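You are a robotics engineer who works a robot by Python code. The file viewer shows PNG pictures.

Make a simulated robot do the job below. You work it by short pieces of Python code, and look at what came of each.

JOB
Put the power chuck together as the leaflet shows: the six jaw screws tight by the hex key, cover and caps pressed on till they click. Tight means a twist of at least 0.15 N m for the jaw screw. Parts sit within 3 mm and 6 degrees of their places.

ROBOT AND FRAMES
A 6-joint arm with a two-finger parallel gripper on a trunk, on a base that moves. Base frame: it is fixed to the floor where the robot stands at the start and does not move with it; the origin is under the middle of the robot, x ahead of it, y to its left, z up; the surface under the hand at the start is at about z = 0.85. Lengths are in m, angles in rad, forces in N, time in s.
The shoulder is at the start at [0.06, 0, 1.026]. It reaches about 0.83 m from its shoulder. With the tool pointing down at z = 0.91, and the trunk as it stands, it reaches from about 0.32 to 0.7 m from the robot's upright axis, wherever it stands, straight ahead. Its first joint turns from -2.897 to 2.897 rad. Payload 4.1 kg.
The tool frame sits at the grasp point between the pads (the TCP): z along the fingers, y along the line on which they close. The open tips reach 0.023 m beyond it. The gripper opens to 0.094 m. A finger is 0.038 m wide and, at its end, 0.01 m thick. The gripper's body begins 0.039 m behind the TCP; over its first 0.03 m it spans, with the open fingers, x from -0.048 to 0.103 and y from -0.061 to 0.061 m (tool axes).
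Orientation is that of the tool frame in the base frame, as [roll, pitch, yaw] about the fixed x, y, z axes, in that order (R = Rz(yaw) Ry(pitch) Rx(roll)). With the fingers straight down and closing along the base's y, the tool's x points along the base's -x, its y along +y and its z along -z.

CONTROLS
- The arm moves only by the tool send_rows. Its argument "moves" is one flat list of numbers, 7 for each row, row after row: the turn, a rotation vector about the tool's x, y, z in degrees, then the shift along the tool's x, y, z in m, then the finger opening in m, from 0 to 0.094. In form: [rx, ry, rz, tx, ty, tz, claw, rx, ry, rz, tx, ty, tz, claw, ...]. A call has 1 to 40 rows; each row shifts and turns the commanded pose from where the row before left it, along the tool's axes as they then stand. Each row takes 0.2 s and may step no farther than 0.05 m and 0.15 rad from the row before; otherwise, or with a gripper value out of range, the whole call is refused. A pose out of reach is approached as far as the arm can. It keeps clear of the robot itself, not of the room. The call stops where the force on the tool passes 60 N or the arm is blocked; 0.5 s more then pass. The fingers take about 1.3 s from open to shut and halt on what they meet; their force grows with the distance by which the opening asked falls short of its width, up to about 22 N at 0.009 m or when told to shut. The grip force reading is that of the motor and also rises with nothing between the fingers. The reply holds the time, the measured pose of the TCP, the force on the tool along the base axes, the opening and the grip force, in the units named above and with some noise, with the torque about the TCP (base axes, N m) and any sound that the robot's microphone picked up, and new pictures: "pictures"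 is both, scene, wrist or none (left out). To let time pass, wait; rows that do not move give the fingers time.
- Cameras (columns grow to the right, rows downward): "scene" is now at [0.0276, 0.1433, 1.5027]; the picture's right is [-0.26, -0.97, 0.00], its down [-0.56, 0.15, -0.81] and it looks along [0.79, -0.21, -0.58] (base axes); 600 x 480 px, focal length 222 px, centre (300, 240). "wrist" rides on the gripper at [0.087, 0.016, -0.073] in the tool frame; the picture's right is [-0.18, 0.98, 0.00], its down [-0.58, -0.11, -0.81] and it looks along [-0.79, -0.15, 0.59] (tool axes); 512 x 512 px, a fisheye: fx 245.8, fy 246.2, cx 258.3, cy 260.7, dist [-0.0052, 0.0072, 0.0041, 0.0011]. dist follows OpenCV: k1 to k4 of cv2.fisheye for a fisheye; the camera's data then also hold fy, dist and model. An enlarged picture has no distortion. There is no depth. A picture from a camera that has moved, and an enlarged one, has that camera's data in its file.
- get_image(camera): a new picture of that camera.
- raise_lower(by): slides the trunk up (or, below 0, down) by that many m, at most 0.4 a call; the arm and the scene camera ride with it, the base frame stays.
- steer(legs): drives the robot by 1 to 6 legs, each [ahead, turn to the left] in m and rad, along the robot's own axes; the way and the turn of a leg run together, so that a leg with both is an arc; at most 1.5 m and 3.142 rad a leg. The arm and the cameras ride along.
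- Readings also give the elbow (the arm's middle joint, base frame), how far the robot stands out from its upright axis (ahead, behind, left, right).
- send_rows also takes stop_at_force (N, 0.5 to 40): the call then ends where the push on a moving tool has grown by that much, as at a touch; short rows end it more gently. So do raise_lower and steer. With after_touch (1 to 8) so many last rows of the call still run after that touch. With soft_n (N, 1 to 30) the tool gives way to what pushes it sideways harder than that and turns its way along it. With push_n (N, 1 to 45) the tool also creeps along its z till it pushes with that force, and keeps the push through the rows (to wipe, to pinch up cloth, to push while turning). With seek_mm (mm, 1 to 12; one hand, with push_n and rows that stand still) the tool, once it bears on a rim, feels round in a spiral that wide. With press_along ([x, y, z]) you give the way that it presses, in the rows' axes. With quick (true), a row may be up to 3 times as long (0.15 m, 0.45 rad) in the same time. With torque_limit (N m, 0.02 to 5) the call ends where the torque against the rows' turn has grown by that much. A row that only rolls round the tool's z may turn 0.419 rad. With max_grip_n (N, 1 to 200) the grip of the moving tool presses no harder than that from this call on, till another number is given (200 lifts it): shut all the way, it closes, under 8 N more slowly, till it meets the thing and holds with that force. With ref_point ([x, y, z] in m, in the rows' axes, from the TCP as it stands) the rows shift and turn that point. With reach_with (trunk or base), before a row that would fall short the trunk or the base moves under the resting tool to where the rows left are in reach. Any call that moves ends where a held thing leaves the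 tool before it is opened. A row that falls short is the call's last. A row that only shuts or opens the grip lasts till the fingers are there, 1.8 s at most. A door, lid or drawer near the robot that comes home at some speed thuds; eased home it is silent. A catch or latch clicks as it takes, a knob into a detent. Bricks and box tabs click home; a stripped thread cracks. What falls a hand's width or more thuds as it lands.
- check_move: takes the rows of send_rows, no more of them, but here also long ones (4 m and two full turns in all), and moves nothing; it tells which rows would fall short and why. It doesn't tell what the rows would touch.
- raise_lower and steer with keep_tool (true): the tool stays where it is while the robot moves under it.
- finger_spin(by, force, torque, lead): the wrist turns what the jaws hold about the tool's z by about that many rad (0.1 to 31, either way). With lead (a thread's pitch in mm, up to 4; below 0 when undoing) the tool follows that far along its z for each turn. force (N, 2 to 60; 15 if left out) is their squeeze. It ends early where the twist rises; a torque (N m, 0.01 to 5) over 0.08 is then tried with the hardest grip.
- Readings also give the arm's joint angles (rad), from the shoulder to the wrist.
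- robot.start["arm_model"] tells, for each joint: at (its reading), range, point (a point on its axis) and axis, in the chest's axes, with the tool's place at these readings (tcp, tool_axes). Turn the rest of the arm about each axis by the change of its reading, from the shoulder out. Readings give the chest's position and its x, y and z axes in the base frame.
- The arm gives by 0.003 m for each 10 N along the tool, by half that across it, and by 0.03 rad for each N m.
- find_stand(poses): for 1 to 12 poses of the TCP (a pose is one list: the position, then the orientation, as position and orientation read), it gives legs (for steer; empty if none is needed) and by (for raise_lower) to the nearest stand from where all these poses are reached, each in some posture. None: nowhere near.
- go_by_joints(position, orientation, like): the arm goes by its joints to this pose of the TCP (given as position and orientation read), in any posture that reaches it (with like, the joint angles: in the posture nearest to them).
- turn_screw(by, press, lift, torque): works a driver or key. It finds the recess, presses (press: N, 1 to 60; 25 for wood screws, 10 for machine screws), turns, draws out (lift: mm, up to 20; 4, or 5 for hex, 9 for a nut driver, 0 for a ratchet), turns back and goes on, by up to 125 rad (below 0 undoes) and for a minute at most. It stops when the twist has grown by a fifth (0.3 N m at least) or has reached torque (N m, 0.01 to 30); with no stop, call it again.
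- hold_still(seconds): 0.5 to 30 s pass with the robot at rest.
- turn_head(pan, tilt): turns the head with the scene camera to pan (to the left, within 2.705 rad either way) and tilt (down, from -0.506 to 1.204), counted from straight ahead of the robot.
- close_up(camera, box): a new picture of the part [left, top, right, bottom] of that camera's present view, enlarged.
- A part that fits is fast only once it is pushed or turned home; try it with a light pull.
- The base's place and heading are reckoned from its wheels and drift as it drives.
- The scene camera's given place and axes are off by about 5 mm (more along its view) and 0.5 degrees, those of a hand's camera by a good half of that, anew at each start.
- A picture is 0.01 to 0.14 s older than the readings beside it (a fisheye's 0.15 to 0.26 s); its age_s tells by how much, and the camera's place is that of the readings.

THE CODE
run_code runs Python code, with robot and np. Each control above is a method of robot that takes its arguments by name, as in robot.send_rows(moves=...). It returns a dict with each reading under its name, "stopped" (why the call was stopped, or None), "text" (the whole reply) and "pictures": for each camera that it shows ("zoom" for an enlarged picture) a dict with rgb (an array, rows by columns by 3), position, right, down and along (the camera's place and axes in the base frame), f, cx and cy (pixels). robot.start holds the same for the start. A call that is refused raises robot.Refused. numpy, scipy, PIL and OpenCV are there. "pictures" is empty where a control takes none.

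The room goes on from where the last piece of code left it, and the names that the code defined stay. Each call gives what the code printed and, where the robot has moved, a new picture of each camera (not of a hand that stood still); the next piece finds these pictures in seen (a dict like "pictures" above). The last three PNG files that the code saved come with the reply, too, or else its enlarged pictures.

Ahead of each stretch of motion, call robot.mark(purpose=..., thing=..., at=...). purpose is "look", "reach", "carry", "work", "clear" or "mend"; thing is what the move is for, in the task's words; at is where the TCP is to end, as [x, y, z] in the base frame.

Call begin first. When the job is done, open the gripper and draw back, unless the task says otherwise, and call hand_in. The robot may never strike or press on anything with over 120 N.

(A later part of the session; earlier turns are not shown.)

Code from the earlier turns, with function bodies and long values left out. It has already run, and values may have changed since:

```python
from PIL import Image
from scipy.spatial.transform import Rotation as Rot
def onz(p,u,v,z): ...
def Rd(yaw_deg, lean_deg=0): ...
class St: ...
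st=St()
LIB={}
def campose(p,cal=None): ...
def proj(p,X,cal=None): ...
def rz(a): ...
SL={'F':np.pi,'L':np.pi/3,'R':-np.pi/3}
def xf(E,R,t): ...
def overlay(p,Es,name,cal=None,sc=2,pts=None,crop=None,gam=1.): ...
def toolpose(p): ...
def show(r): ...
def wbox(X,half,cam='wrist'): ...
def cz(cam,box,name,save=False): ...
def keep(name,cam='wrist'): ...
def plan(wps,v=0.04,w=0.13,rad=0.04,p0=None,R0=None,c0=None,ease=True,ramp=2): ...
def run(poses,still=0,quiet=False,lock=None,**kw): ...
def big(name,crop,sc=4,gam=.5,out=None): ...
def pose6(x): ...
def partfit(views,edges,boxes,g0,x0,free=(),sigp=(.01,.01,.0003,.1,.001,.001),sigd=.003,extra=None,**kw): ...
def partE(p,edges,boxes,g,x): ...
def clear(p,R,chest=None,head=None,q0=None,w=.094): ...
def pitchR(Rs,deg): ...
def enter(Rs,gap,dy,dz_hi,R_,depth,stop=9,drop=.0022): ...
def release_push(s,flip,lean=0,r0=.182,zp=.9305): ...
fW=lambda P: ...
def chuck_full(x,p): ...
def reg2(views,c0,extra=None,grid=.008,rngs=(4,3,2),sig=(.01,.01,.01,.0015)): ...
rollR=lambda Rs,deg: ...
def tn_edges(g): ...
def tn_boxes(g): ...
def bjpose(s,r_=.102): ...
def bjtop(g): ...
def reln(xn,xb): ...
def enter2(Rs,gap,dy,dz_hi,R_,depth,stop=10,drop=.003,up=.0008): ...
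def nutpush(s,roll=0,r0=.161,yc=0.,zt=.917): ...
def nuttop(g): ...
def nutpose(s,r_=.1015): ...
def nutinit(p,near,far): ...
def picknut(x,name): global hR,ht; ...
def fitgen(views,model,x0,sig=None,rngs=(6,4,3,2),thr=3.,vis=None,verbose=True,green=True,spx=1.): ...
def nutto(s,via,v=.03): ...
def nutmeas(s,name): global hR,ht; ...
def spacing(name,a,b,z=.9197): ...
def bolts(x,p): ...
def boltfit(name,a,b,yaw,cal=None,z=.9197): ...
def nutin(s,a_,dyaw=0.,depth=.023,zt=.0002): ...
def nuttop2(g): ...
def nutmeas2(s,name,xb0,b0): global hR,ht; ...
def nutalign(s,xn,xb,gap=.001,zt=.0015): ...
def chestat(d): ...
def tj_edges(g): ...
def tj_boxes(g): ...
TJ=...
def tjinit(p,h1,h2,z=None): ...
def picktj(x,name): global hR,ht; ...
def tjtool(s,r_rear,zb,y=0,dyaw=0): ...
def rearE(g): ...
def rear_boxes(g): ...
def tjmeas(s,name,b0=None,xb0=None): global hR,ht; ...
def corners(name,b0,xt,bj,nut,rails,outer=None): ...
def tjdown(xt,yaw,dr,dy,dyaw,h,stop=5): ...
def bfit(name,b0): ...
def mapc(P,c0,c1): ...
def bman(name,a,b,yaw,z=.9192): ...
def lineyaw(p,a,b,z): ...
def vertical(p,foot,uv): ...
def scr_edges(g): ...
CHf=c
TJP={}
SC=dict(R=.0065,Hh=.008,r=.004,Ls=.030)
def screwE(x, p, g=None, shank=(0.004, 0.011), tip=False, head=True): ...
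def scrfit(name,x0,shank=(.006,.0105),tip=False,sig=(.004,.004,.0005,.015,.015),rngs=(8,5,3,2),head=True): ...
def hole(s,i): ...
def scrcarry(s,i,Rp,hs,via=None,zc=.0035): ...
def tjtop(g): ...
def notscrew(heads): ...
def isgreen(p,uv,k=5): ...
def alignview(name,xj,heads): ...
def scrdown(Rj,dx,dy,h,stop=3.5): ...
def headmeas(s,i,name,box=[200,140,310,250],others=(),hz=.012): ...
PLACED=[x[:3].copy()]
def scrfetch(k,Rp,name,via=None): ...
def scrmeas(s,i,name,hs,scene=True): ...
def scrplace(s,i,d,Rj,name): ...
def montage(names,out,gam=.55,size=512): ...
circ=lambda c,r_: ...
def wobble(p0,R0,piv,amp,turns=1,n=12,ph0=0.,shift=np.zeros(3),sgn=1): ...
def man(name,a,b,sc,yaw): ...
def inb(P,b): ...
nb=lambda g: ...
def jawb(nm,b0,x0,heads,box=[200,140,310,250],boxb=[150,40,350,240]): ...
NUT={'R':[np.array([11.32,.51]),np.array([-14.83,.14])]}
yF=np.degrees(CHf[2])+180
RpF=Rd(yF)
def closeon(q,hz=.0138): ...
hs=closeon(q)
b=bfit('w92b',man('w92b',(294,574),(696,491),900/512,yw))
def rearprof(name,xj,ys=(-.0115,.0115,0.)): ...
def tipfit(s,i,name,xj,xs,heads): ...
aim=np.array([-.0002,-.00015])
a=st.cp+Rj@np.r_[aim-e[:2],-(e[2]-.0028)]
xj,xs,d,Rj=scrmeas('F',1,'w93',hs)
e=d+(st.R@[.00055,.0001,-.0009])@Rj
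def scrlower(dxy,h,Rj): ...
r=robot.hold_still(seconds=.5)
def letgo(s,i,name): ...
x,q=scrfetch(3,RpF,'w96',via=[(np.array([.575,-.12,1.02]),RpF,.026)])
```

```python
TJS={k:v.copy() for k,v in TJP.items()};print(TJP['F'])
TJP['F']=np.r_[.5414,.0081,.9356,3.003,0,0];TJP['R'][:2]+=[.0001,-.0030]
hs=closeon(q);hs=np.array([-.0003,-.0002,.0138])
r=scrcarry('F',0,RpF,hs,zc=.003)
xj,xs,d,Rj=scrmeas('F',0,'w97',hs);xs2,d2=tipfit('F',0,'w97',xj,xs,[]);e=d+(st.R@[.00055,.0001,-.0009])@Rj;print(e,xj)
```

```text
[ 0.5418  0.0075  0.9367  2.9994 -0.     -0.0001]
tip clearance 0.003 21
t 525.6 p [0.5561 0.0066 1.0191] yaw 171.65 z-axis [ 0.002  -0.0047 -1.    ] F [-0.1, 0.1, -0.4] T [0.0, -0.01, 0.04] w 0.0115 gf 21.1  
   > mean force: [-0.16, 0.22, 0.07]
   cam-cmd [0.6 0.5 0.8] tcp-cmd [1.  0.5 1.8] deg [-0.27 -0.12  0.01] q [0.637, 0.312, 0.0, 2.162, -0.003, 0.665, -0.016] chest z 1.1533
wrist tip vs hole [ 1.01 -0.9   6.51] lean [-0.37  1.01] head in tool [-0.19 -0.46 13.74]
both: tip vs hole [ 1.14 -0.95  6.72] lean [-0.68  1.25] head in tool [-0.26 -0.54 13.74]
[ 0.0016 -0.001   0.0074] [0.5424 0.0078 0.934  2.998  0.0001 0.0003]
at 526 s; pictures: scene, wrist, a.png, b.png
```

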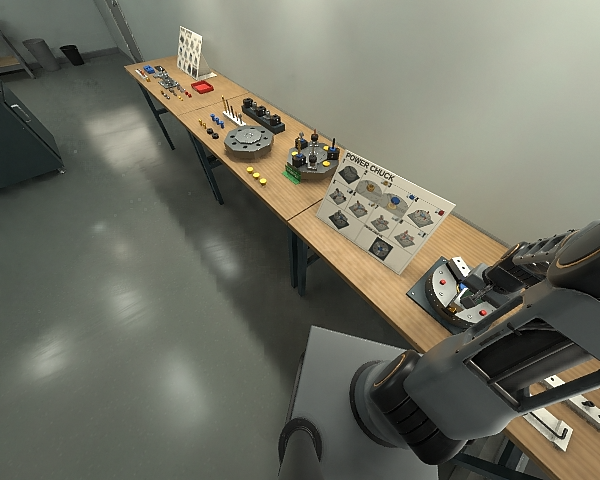

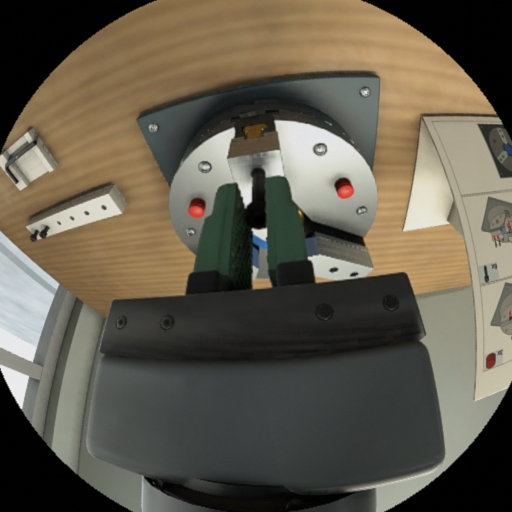

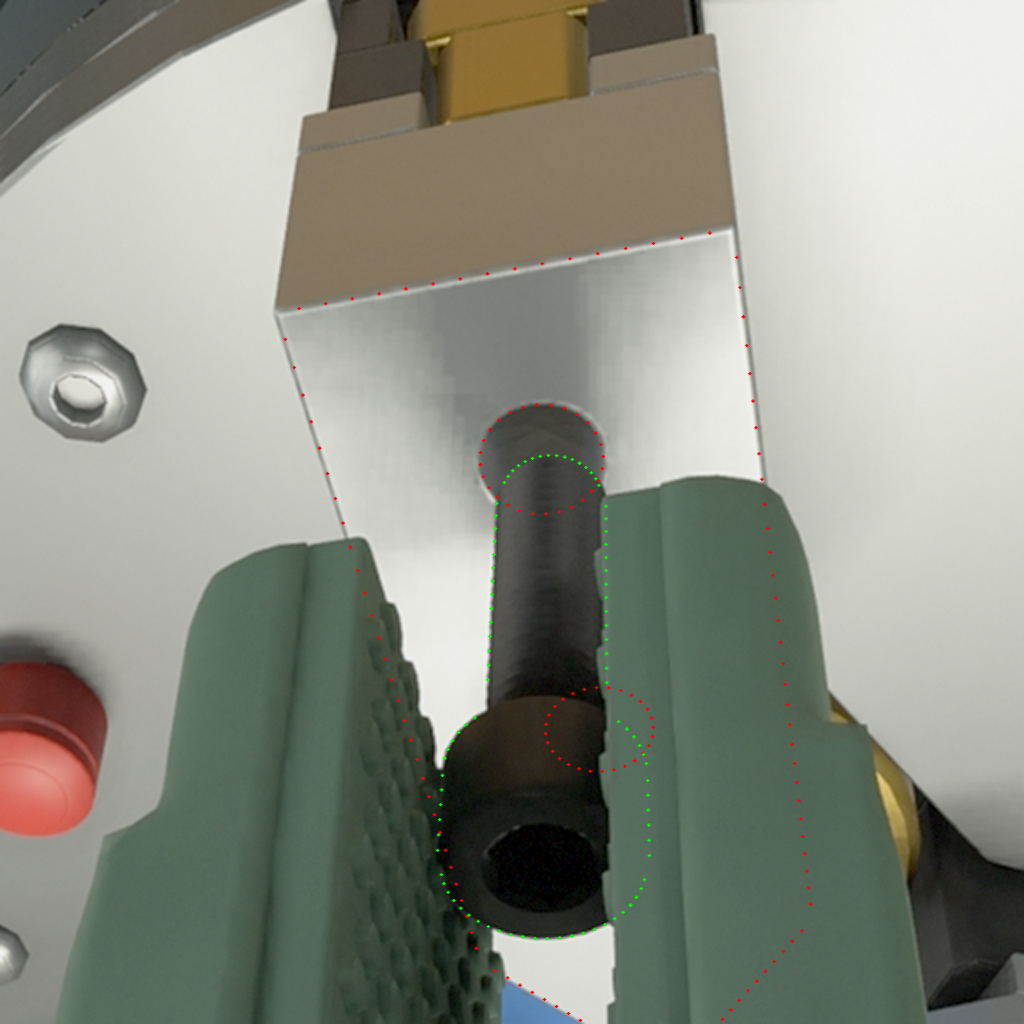

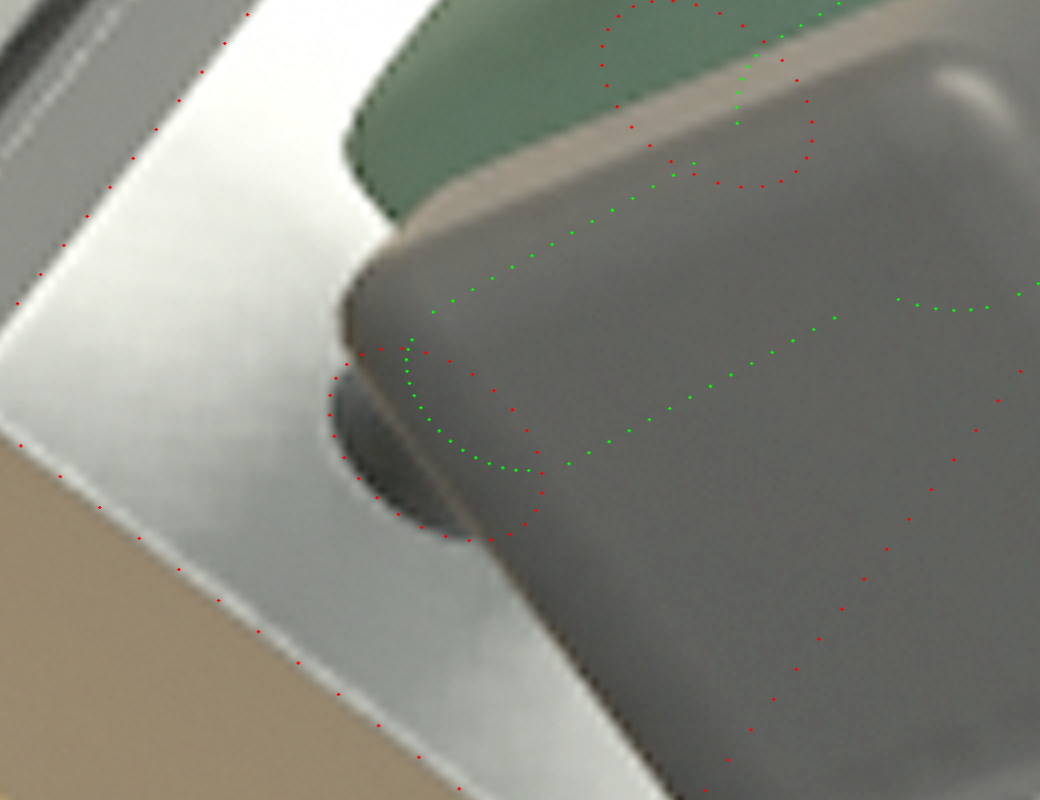

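```python
def bchk(name,b0,xj):
    b=bfit(name+'b',b0);R_,t_=pose6(xj);print('jaw in bolt frame',[np.round(inb(t_+R_@[TJ[k],0,TJ['H']],b)*1e3,2) for k in ('x1','x2')]);return b
bF=bchk('w97',b,xj)
a=st.cp+Rj@np.r_[-.0013,.0006,-(e[2]-.0035)]
robot.mark(purpose='carry',thing='jaw screw',at=list(a-[0,0,.027]))
r=run([(st.cp+(a-st.cp)*[1,1,.5],st.cR,0.),(a,st.cR,0.)],still=3)
xj,xs,d,Rj=scrmeas('F',0,'w98',hs,scene=False);e=d+(st.R@[.00055,.0001,-.0009])@Rj;print(e,xj);bF=bchk('w98',bF,xj)
```

```text
fit [0.5697 0.004  0.9177 2.9946 0.0473 0.0059] [80] med px 0.12
jaw in bolt frame [array([12.78,  0.17, 44.25]), array([-13.27,   0.08,  44.25])]
t 526.7 p [0.5573 0.0058 1.0152] yaw 171.71 z-axis [ 0.0028 -0.0044 -1.    ] F [0.0, 0.5, 0.2] T [0.03, -0.03, -0.02] w 0.0115 gf 21.9  
   > mean force: [0.25, -0.32, -0.1]
   cam-cmd [-1.2 -0.  -0.3] tcp-cmd [-0.3  0.2  0.2] deg [-0.17 -0.13  0.07] q [0.639, 0.325, 0.0, 2.161, -0.003, 0.654, -0.017] chest z 1.1533
wrist tip vs hole [-0.77  0.06  1.67] lean [-0.3   0.96] head in tool [-0.17 -0.45 13.74]
[-0.0002 -0.      0.0026] [ 0.542   0.0081  0.935   3.0033 -0.     -0.0002]
fit [0.5698 0.0044 0.9178 2.9958 0.0473 0.0059] [80] med px 0.23
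jaw in bolt frame [array([13.25,  0.23, 45.03]), array([-12.8 ,   0.04,  45.03])]
at 527 s; pictures: scene, wrist, a.png
```

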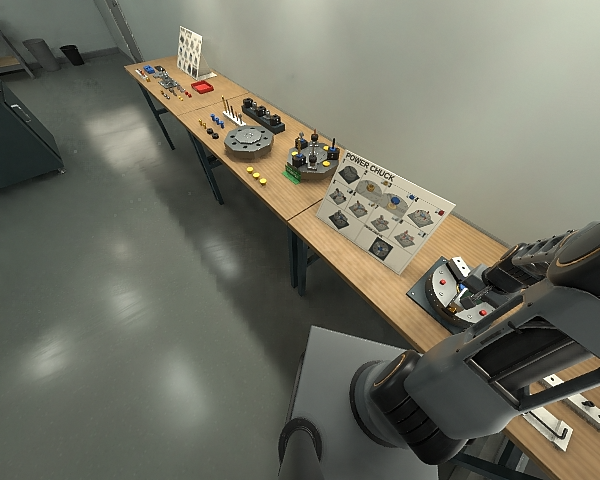

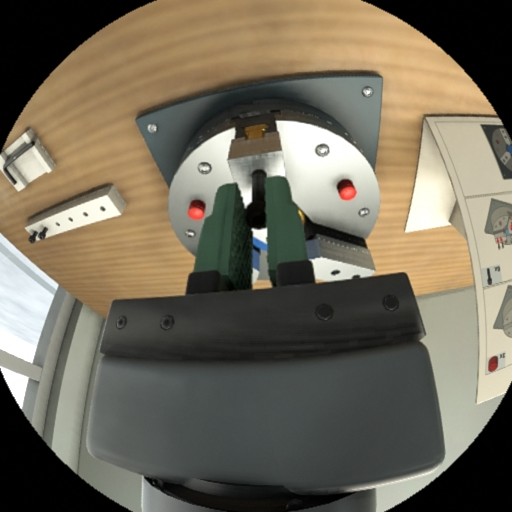

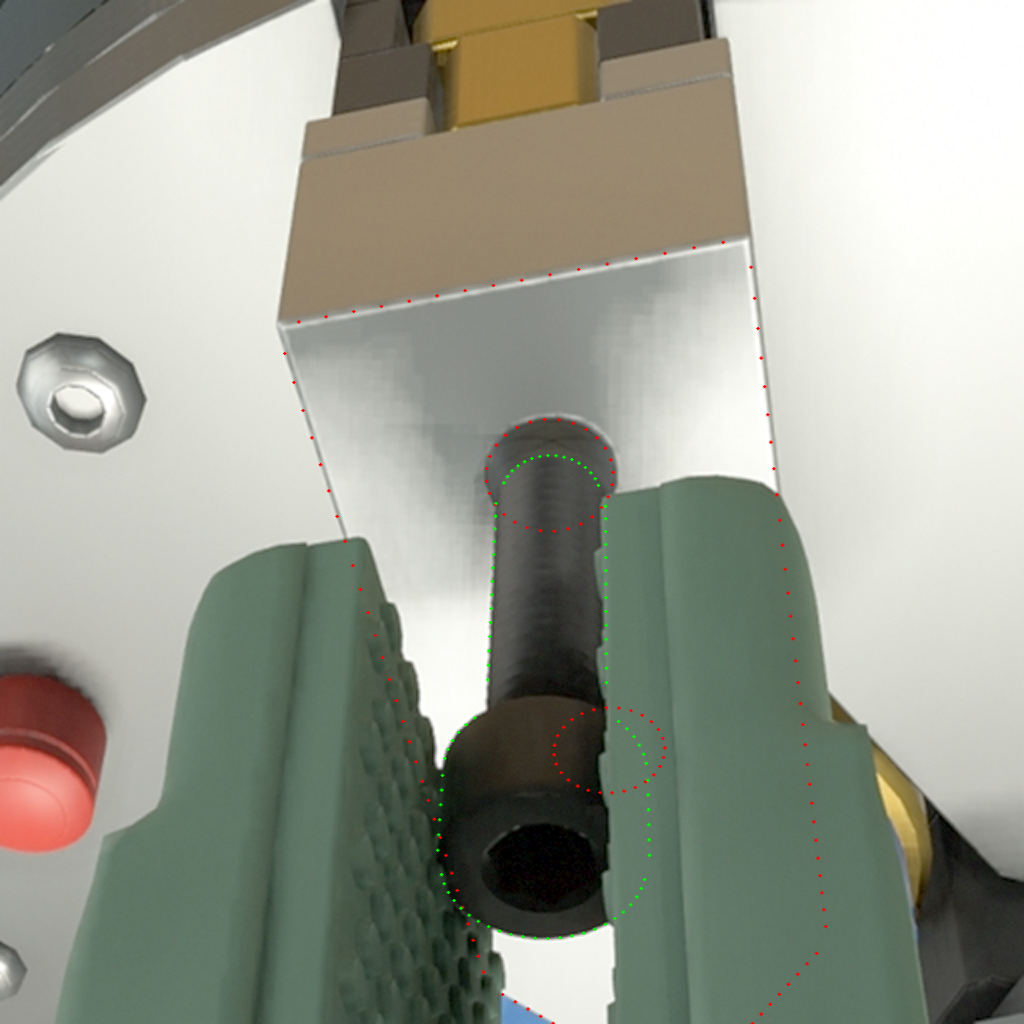

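```python
dep=scrlower([.0001,-.0002],.0023,Rj)
cz('wrist',[200,140,310,250],'w99');big('w99',[100,150,412,512],sc=3,gam=.4,out='a')
if dep>.0232: xjF,x=letgo('F',0,'w100')
```

```text
t 529.9 p [0.5573 0.006  0.9896] yaw 171.57 z-axis [ 0.0039 -0.0037 -1.    ] F [0.1, -0.2, -0.7] T [-0.01, 0.02, 0.0] w 0.0115 gf 22.6 STOP: stopped in row 13: the force on the tool changed by as much as was asked; the commanded pose now lies on the row's line, as far along as the tool got
   cam-cmd [ 0.5 -1.5  4. ] tcp-cmd [-1.8  0.1  3.4] deg [-0.13 -0.19 -0.06] q [0.639, 0.391, 0.0, 2.168, -0.003, 0.579, -0.016] chest z 1.1533
depth 23.3
jaw [0.5426 0.0081 0.9358 2.9978] head vs hole [ 0.17 -0.22 12.53]
at 531 s; pictures: scene, wrist, a.png, w100.png
```

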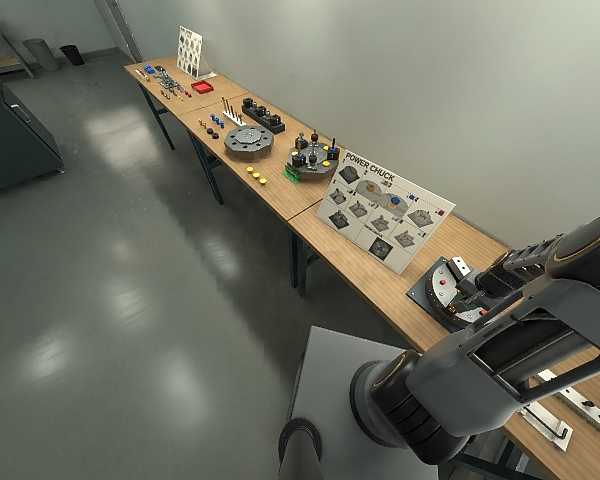

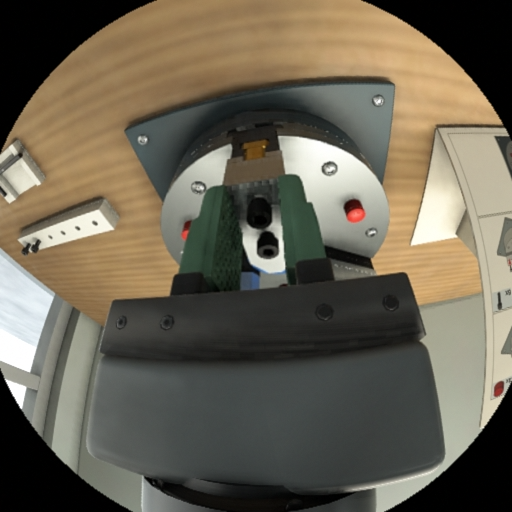

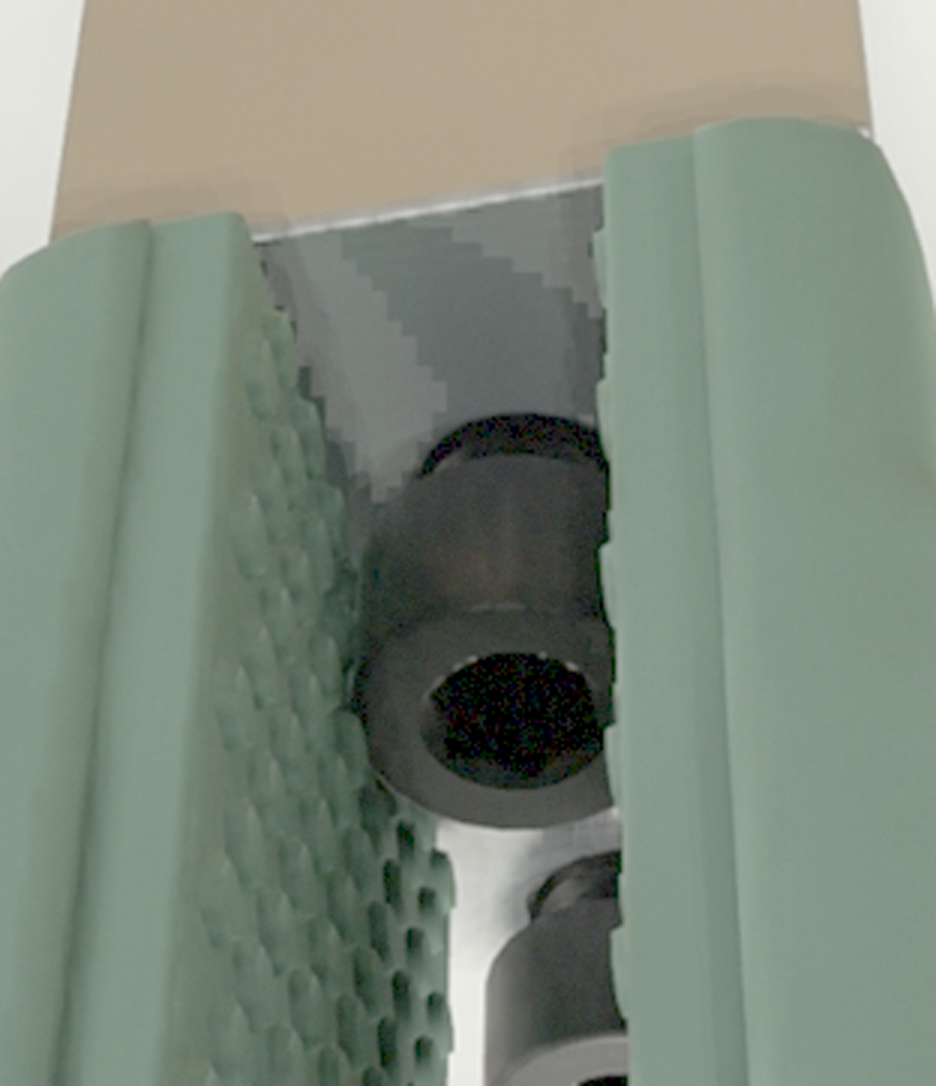

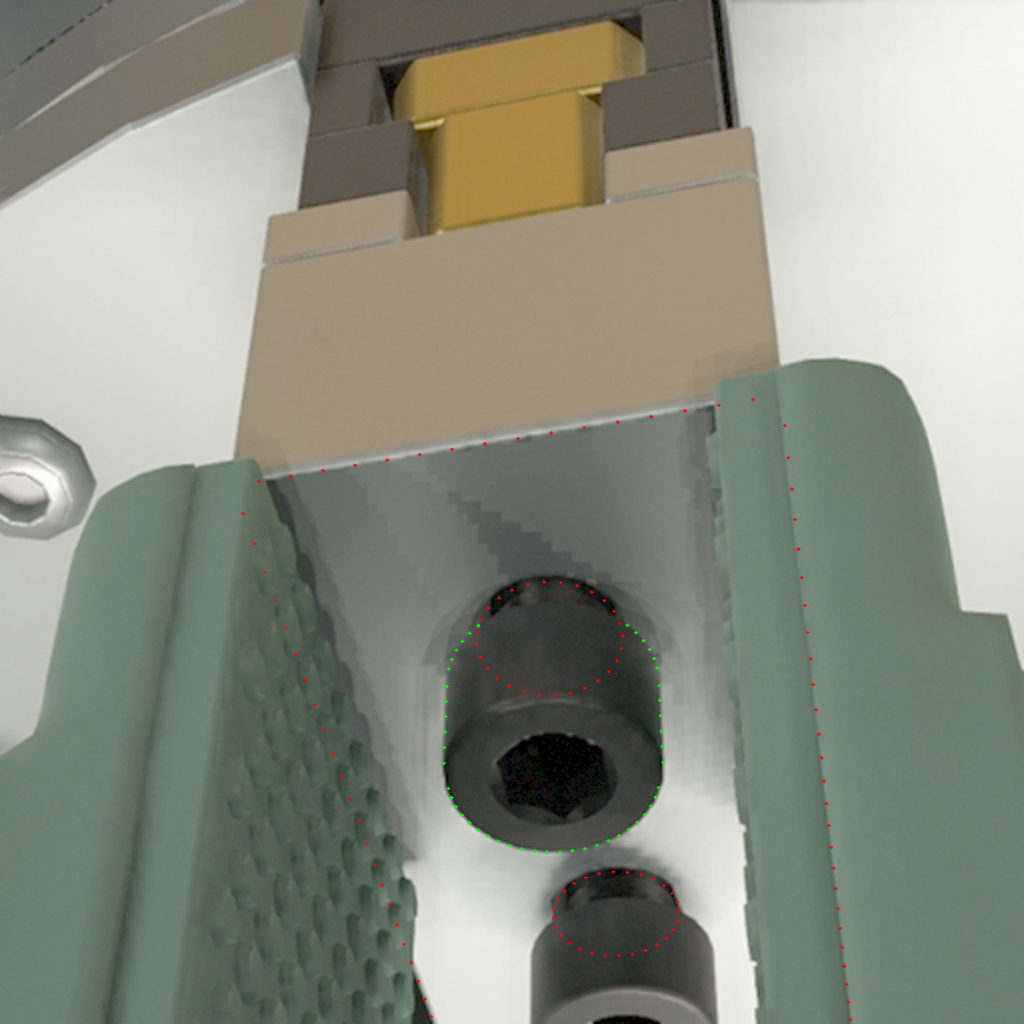

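```python
ims=[]
for n,A_,B_ in (('w58z',(79,545),(487,473)),('w65z',(78,545),(487,475)),('w73z',(86,552),(487,488))):
    p=LIB[n];A=onz(p,A_[0]*.8,A_[1]*.8,.9635);B=onz(p,B_[0]*.8,B_[1]*.8,.9635);c=(A+B)/2;a_,Ra=toolpose(p);yw_=np.arctan2(Ra[1,0],Ra[0,0])
    xx,_=partfit([n],tj_edges,tj_boxes,TJ,np.r_[c[:2],.9635-TJ['H'],yw_,0,0],rngs=(10,6,4,2),sigp=(.004,.004,.002,.03,.001,.001),thr=1.5)
    ims.append(rearprof(n,xx))
Image.fromarray(np.vstack(ims)).save('b.png')
yL=np.degrees(CHf[2]+SL['L'])+180;RpL=Rd(yL)
print(clear(hole('L',0)+[0,0,.026],RpL,w=.026),clear(hole('L',0)+[0,0,.058],RpL,w=.026))
x,q=scrfetch(4,RpL,'w101',via=[(np.array([.555,-.12,1.02]),Rd(yF+18),.026)]);show(st.r)
```

```text
fit [ 0.5405  0.0096  0.9379  3.0005 -0.0006 -0.001 ] [62] med px 0.47
camera in jaw frame [ 45.9 -15.2  97.4]
fit [ 0.6772 -0.1018  0.9366 -1.1948 -0.0004  0.0008] [71] med px 0.33
camera in jaw frame [ 45.4 -15.2  98.5]
fit [ 0.7025  0.0727  0.9363  0.8999 -0.0004  0.0006] [73] med px 0.36
camera in jaw frame [ 46.6 -15.5 100. ]
(0.056, 'hand', 0.0, array([ 0.4867,  0.7028,  0.    ,  1.6082,  0.    ,  0.8305, -0.9119])) (0.056, 'hand', 0.0, array([ 0.4867,  0.6442,  0.    ,  1.599 ,  0.    ,  0.8983, -0.9119]))
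over the chuck by 0.0189 17
fit [ 0.5588 -0.3621  0.8922  0.0069 -0.0016] [75] med px 0.23
in tool [-0.0015 -0.0015  0.0122]
t 535.0 p [ 0.5568 -0.3625  0.9045] yaw 231.85 z-axis [-0.0051  0.0041 -1.    ] F [-0.9, -0.2, 0.6] T [-0.02, 0.03, -0.03] w 0.0248 gf 0.1  
   > mean force: [0.34, 0.1, -0.23]
at 535 s; pictures: scene, wrist, b.png, a.png
```

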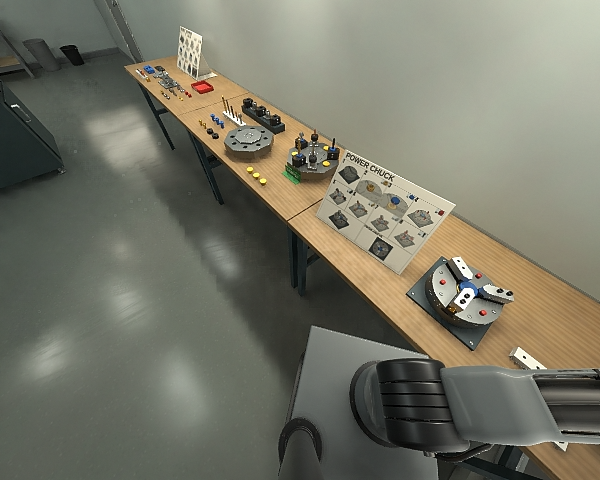

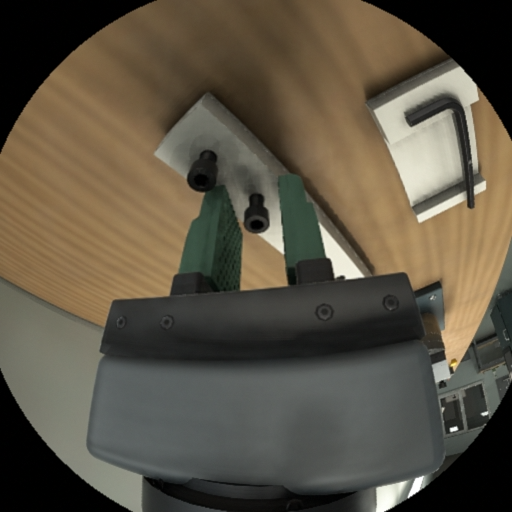

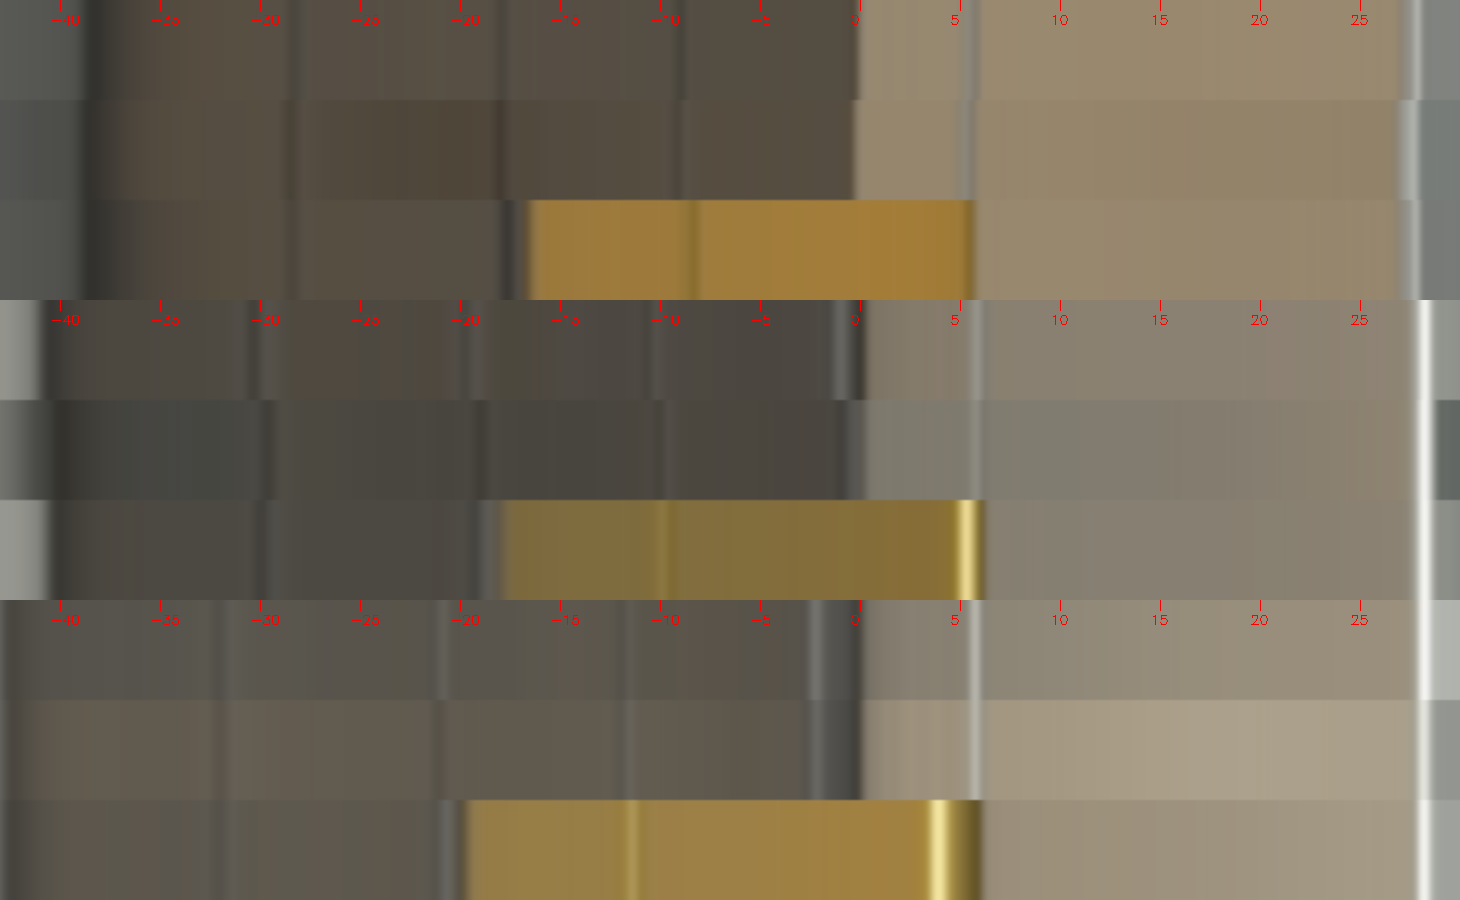

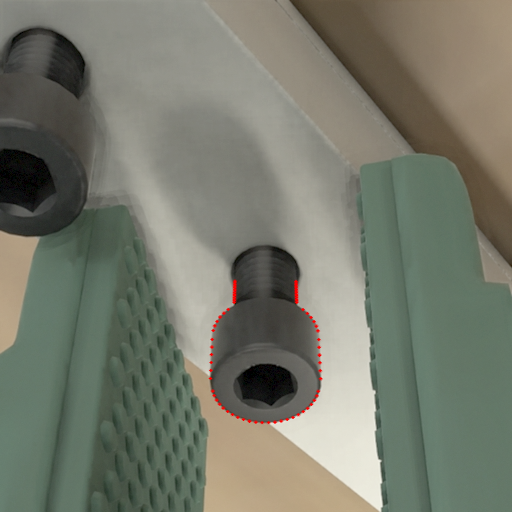

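```python
cz('wrist',[350,50,512,230],'w101key');keep('W101')
TJP['L'][2]=.9356
hs=closeon(q+[.0004,0,0]);hs=np.array([-.0004,-.0002,.0138])
r=scrcarry('L',0,RpL,hs,via=[(np.array([.605,-.13,1.027]),RpL),(np.array([.655,.005,1.028]),RpL)],zc=.003)
xj,xs,d,Rj=scrmeas('L',0,'w102',hs);xs2,d2=tipfit('L',0,'w102',xj,xs,[]);e=d+(st.R@[.00055,.0001,-.0009])@Rj;print(e,xj)
yw=CHf[2]+SL['L'];bL=bchk('w102',np.r_[np.r_[CHf[:2],.918]+rz(yw)@[.0745,0,0],yw],xj);print(NUT['L'])
```

```text
tip clearance 0.003 27
t 542.0 p [0.6953 0.0605 1.0191] yaw 231.80 z-axis [-0.0024  0.0025 -1.    ] F [-0.1, -0.4, -0.1] T [-0.02, 0.0, -0.04] w 0.0119 gf 22.2  
   > mean force: [0.04, 0.14, 0.24]
   cam-cmd [-1.5  0.   0.7] tcp-cmd [ 0.3 -1.   1.6] deg [0.14 0.14 0.16] q [0.489, 0.648, 0.0, 1.599, 0.003, 0.899, -0.918] chest z 1.1533
wrist tip vs hole [-1.4   0.89  6.59] lean [-0.46 -1.87] head in tool [-0.49 -0.26 13.77]
both: tip vs hole [-1.42  0.91  6.63] lean [-0.12 -2.06] head in tool [-0.68 -0.35 13.93]
[-0.002   0.001   0.0075] [ 0.7057  0.0739  0.9339  0.9049 -0.0002 -0.0001]
fit [0.6898 0.0536 0.9166 0.9015 0.0473 0.0059] [80] med px 0.23
jaw in bolt frame [array([11.03, -0.02, 45.22]), array([-15.02,  -0.11,  45.22])]
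[array([11.1332, -0.403 , 21.983 ]), array([-15.0229,  -0.6379,  21.9841])]
at 542 s; pictures: scene, wrist, a.png, b.png
```

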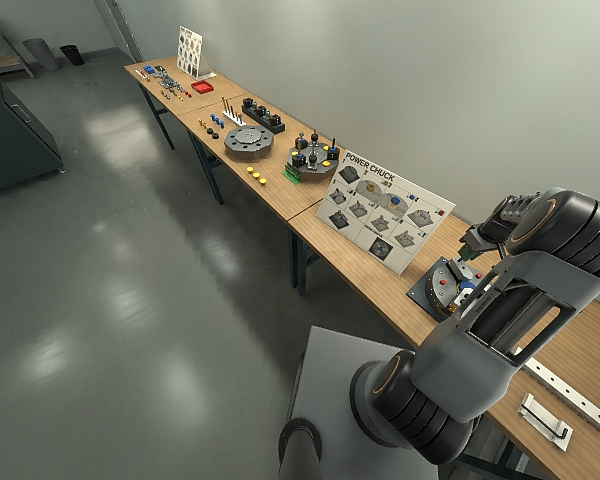

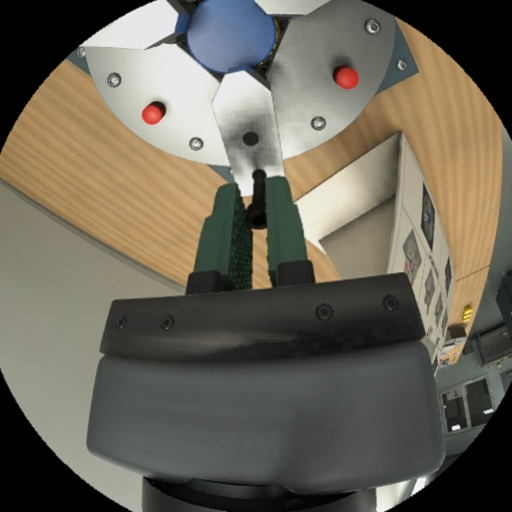

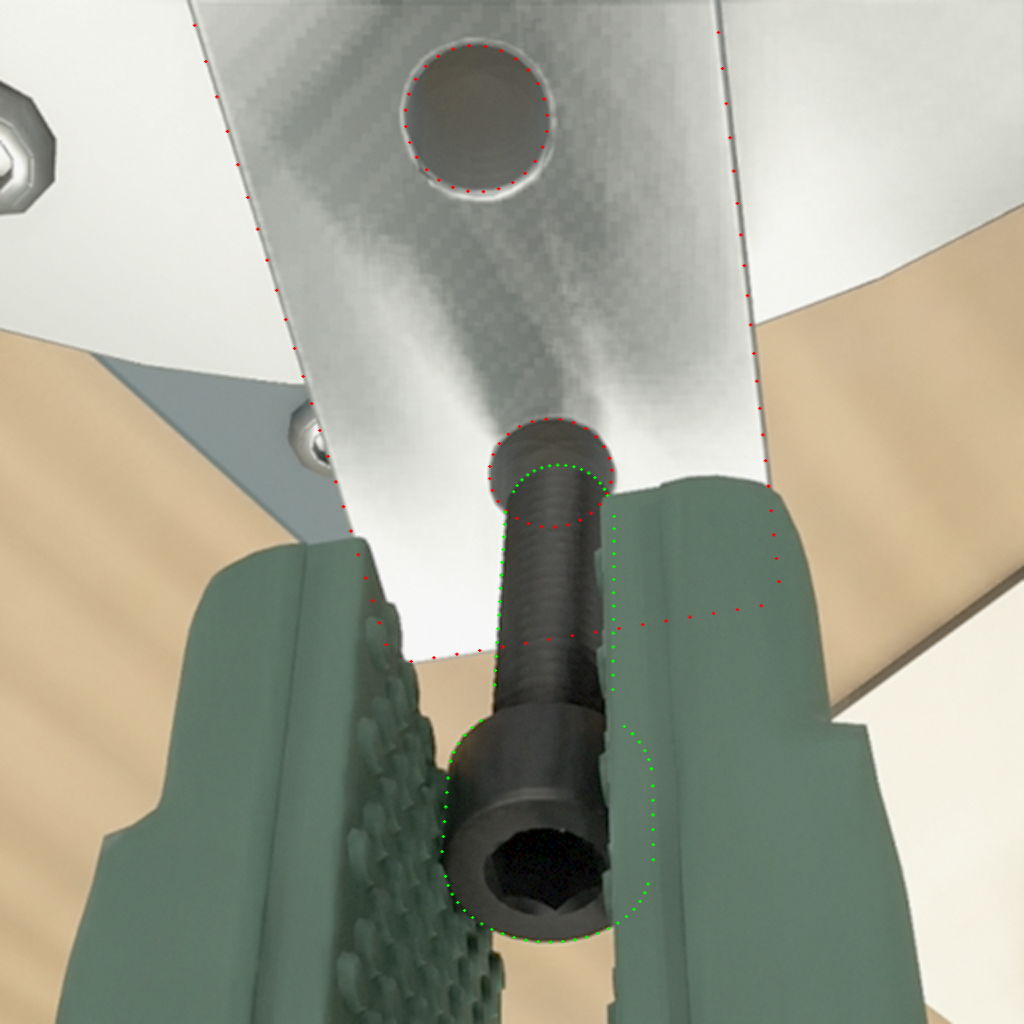

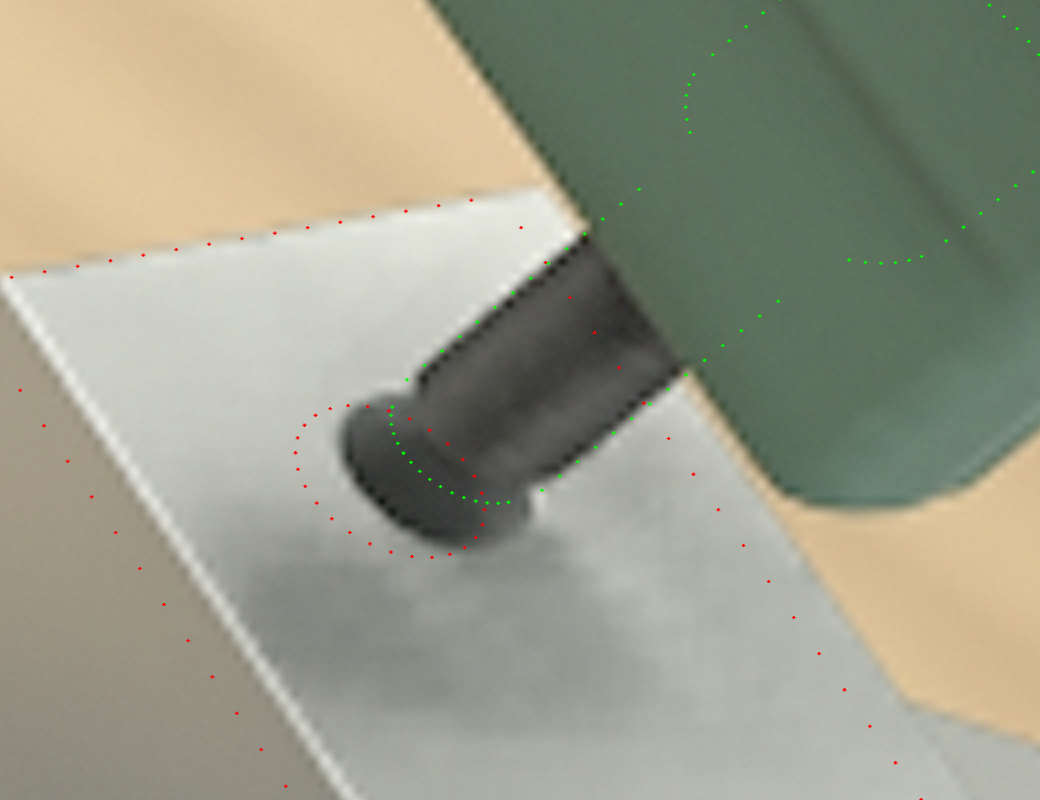

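```python
def upright(xs,Rj,dxyz):
    ax=np.array([xs[3],xs[4],1.]);ax/=np.linalg.norm(ax);ax_l=ax-Rj[:,0]*(ax@Rj[:,0]);ax_l/=np.linalg.norm(ax_l)
    Q=Rot.align_vectors([[0,0,1.]],[ax_l])[0].as_matrix();tip=st.cp+st.cR@[0,0,.0138+.0367]
    return tip+Q@(st.cp-tip)+Rj@dxyz,Q@st.cR
a,R_=upright(xs,Rj,np.r_[.0004-e[0]-.0003,-.00035-e[1]+.0003,-(e[2]-.0033)])
robot.mark(purpose='carry',thing='jaw screw',at=list(a-[0,0,.027]))
r=run([(st.cp+(a-st.cp)*[1,1,.5],R_,0.),(a,R_,0.)],still=3)
xj,xs,d,Rj=scrmeas('L',0,'w103',hs,scene=False);e=d+(st.R@[.00055,.0001,-.0009])@Rj;print(e,xj);bL=bchk('w103',bL,xj)
```

```text
t 543.1 p [0.6961 0.0625 1.0149] yaw 231.72 z-axis [ 0.0276 -0.0162 -0.9995] F [0.0, 1.2, 1.9] T [0.03, 0.0, -0.01] w 0.0119 gf 22.2  
   > mean force: [0.39, 1.06, 2.19]
   cam-cmd [-1.3 -0.1  1.3] tcp-cmd [-0.2  0.5  1.5] deg [ 0.19 -0.15  0.03] q [0.476, 0.644, 0.0, 1.623, -0.023, 0.848, -0.89] chest z 1.1533
wrist tip vs hole [1.82 0.29 2.25] lean [-0.64 -0.01] head in tool [-0.53 -0.31 13.8 ]
[0.0013 0.0004 0.0031] [ 0.7056  0.0728  0.934   0.9032 -0.0002 -0.0001]
fit [0.6896 0.0526 0.9168 0.8996 0.0473 0.0059] [80] med px 0.24
jaw in bolt frame [array([11.02, -0.02, 45.17]), array([-15.03,  -0.11,  45.17])]
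at 543 s; pictures: scene, wrist, a.png
```

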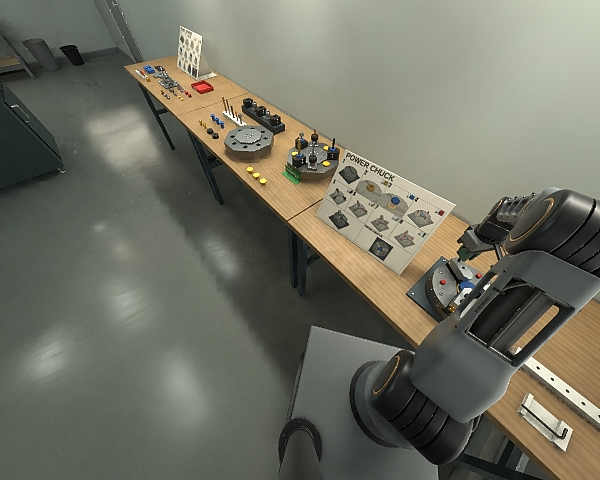

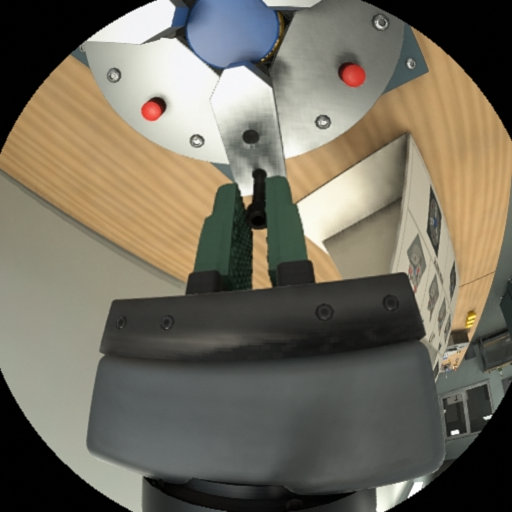

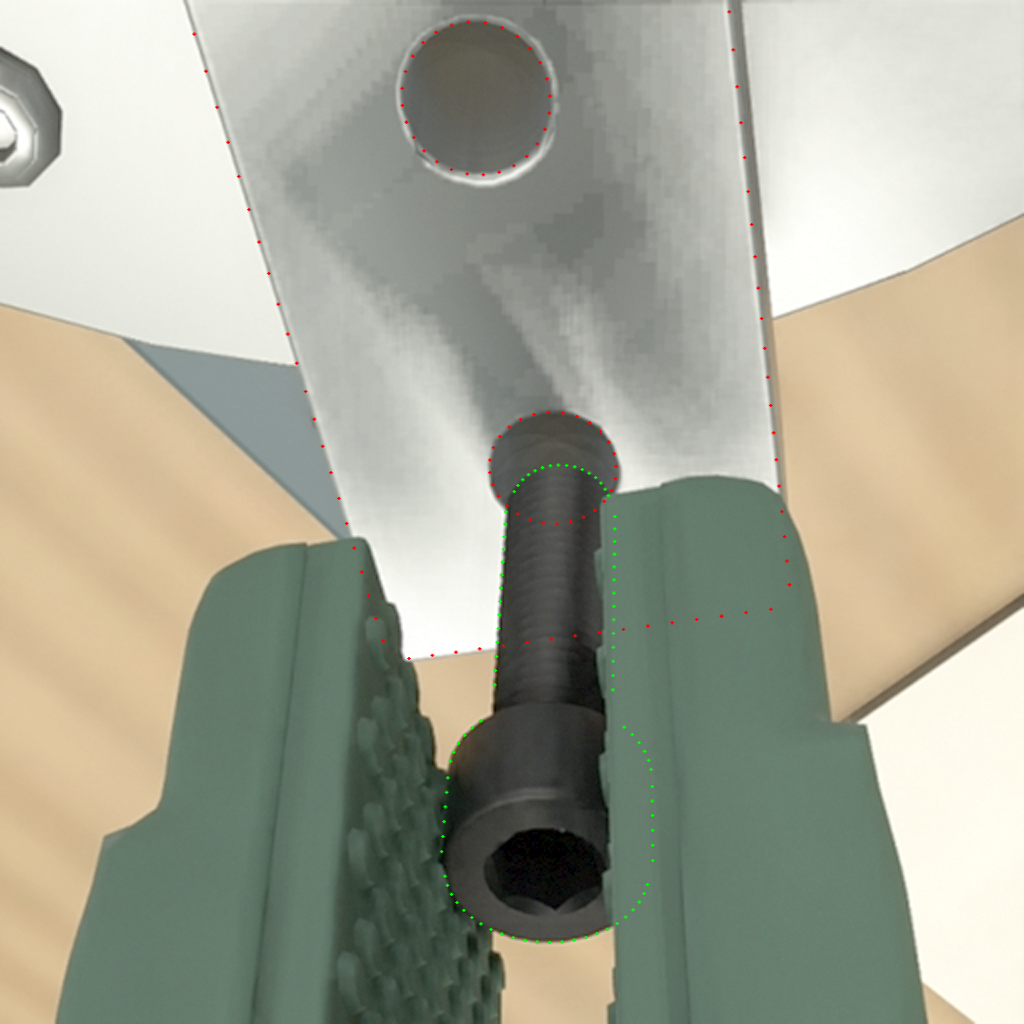

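```python
def alignview(name,xj,heads,rngs=(20,14,8,5,3,2)):
    p=LIB[name];o,R=campose(p);ns=notscrew(heads)
    def mdl(x,p): return xf(tjtop(TJ),pose6(xj)[0],xj[:3]+R[:,0]*x[0]+R[:,1]*x[1])
    x=fitgen([name],mdl,[0,0],sig=(.005,.005),rngs=rngs,thr=1.5,vis=lambda x,p,E:ns(x,p,E)&~isgreen(p,proj(p,E[:,:3])),verbose=False)
    q=dict(p);q['position']=np.array(p['position'])-R[:,0]*x[0]-R[:,1]*x[1];LIB[name+'a']=q;return name+'a'
def sceneview(s,i,name,xj,xs,heads=()):
    cz('scene',wbox(hole(s,i)+[0,0,.005],18,'scene'),name+'s');va=alignview(name+'s',xj,[xs[:3]]+list(heads));q=LIB[va]
    xs2,d2=tipfit(s,i,name,xj,xs,[]);g=dict(SC,Ls=.0286)
    u,v=proj(q,pose6(xj)[1]+pose6(xj)[0]@[TJ['x1' if i==0 else 'x2'],0,TJ['H']])[0].astype(int)
    overlay(q,[partE(q,tjtop,tj_boxes,TJ,xj),screwE(xs2,q,g,(.009,.028),True)],'b',sc=6,gam=.6,crop=(u-70,v-80,u+100,v+60));return xs2,d2
xs2,d2=sceneview('L',0,'w103',xj,xs)
r=robot.hold_still(seconds=.5);print(r['mean force'],r['torque'])
```

```text
both: tip vs hole [2.14 0.25 1.85] lean [-0.11 -0.33] head in tool [-1.18 -0.54 14.41]
[0.6, 0.66, 2.94] [0.06, -0.02, 0.03]
at 544 s; pictures: scene, wrist, b.png
```

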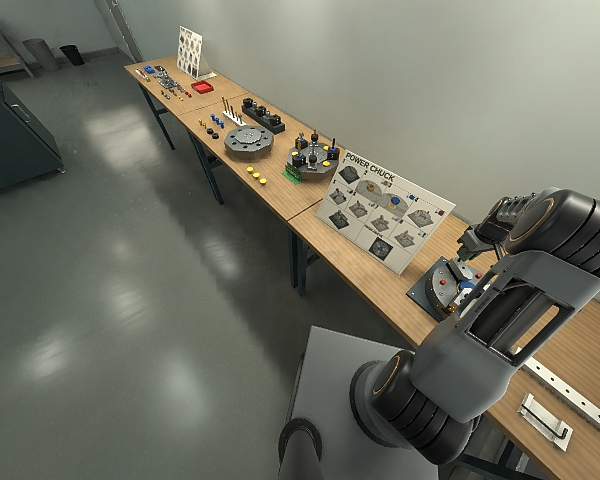

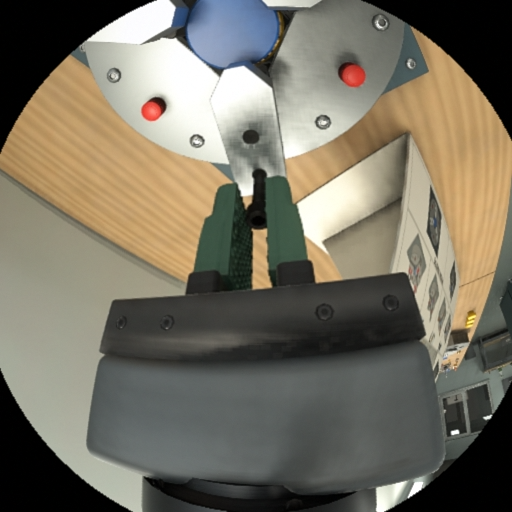

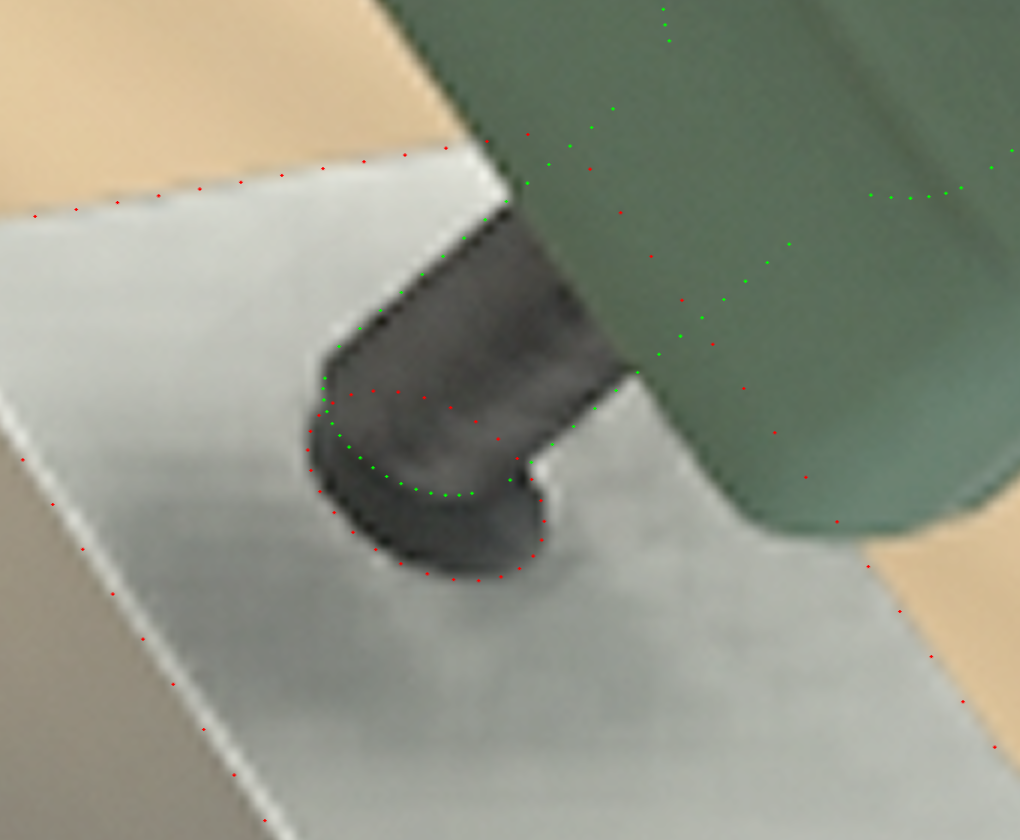

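```python
a=st.cp+Rj@[-.0013,-.0005,.002]
r=run([(st.cp+(a-st.cp)*[.4,.4,1],st.cR,0.),(a,st.cR,0.)],still=3)
xj,xs,d,Rj=scrmeas('L',0,'w104',hs,scene=False);xs2,d2=sceneview('L',0,'w104',xj,xs)
```

```text
t 544.7 p [0.6957 0.0612 1.0169] yaw 231.79 z-axis [ 0.0261 -0.0175 -0.9995] F [-0.5, -0.2, -0.6] T [0.02, -0.02, 0.03] w 0.0119 gf 21.9  
   > mean force: [0.26, -0.03, -0.07]
   cam-cmd [-1.  -0.1 -0.6] tcp-cmd [ 0.9 -0.2  0.8] deg [ 0.12 -0.06  0.1 ] q [0.478, 0.642, 0.0, 1.623, -0.024, 0.852, -0.892] chest z 1.1533
wrist tip vs hole [ 0.44 -0.58  3.13] lean [-0.66 -0.05] head in tool [-0.53 -0.33 13.8 ]
both: tip vs hole [ 0.77 -0.62  2.76] lean [-0.22 -0.34] head in tool [-1.13 -0.54 14.38]
at 545 s; pictures: scene, wrist, a.png, b.png
```

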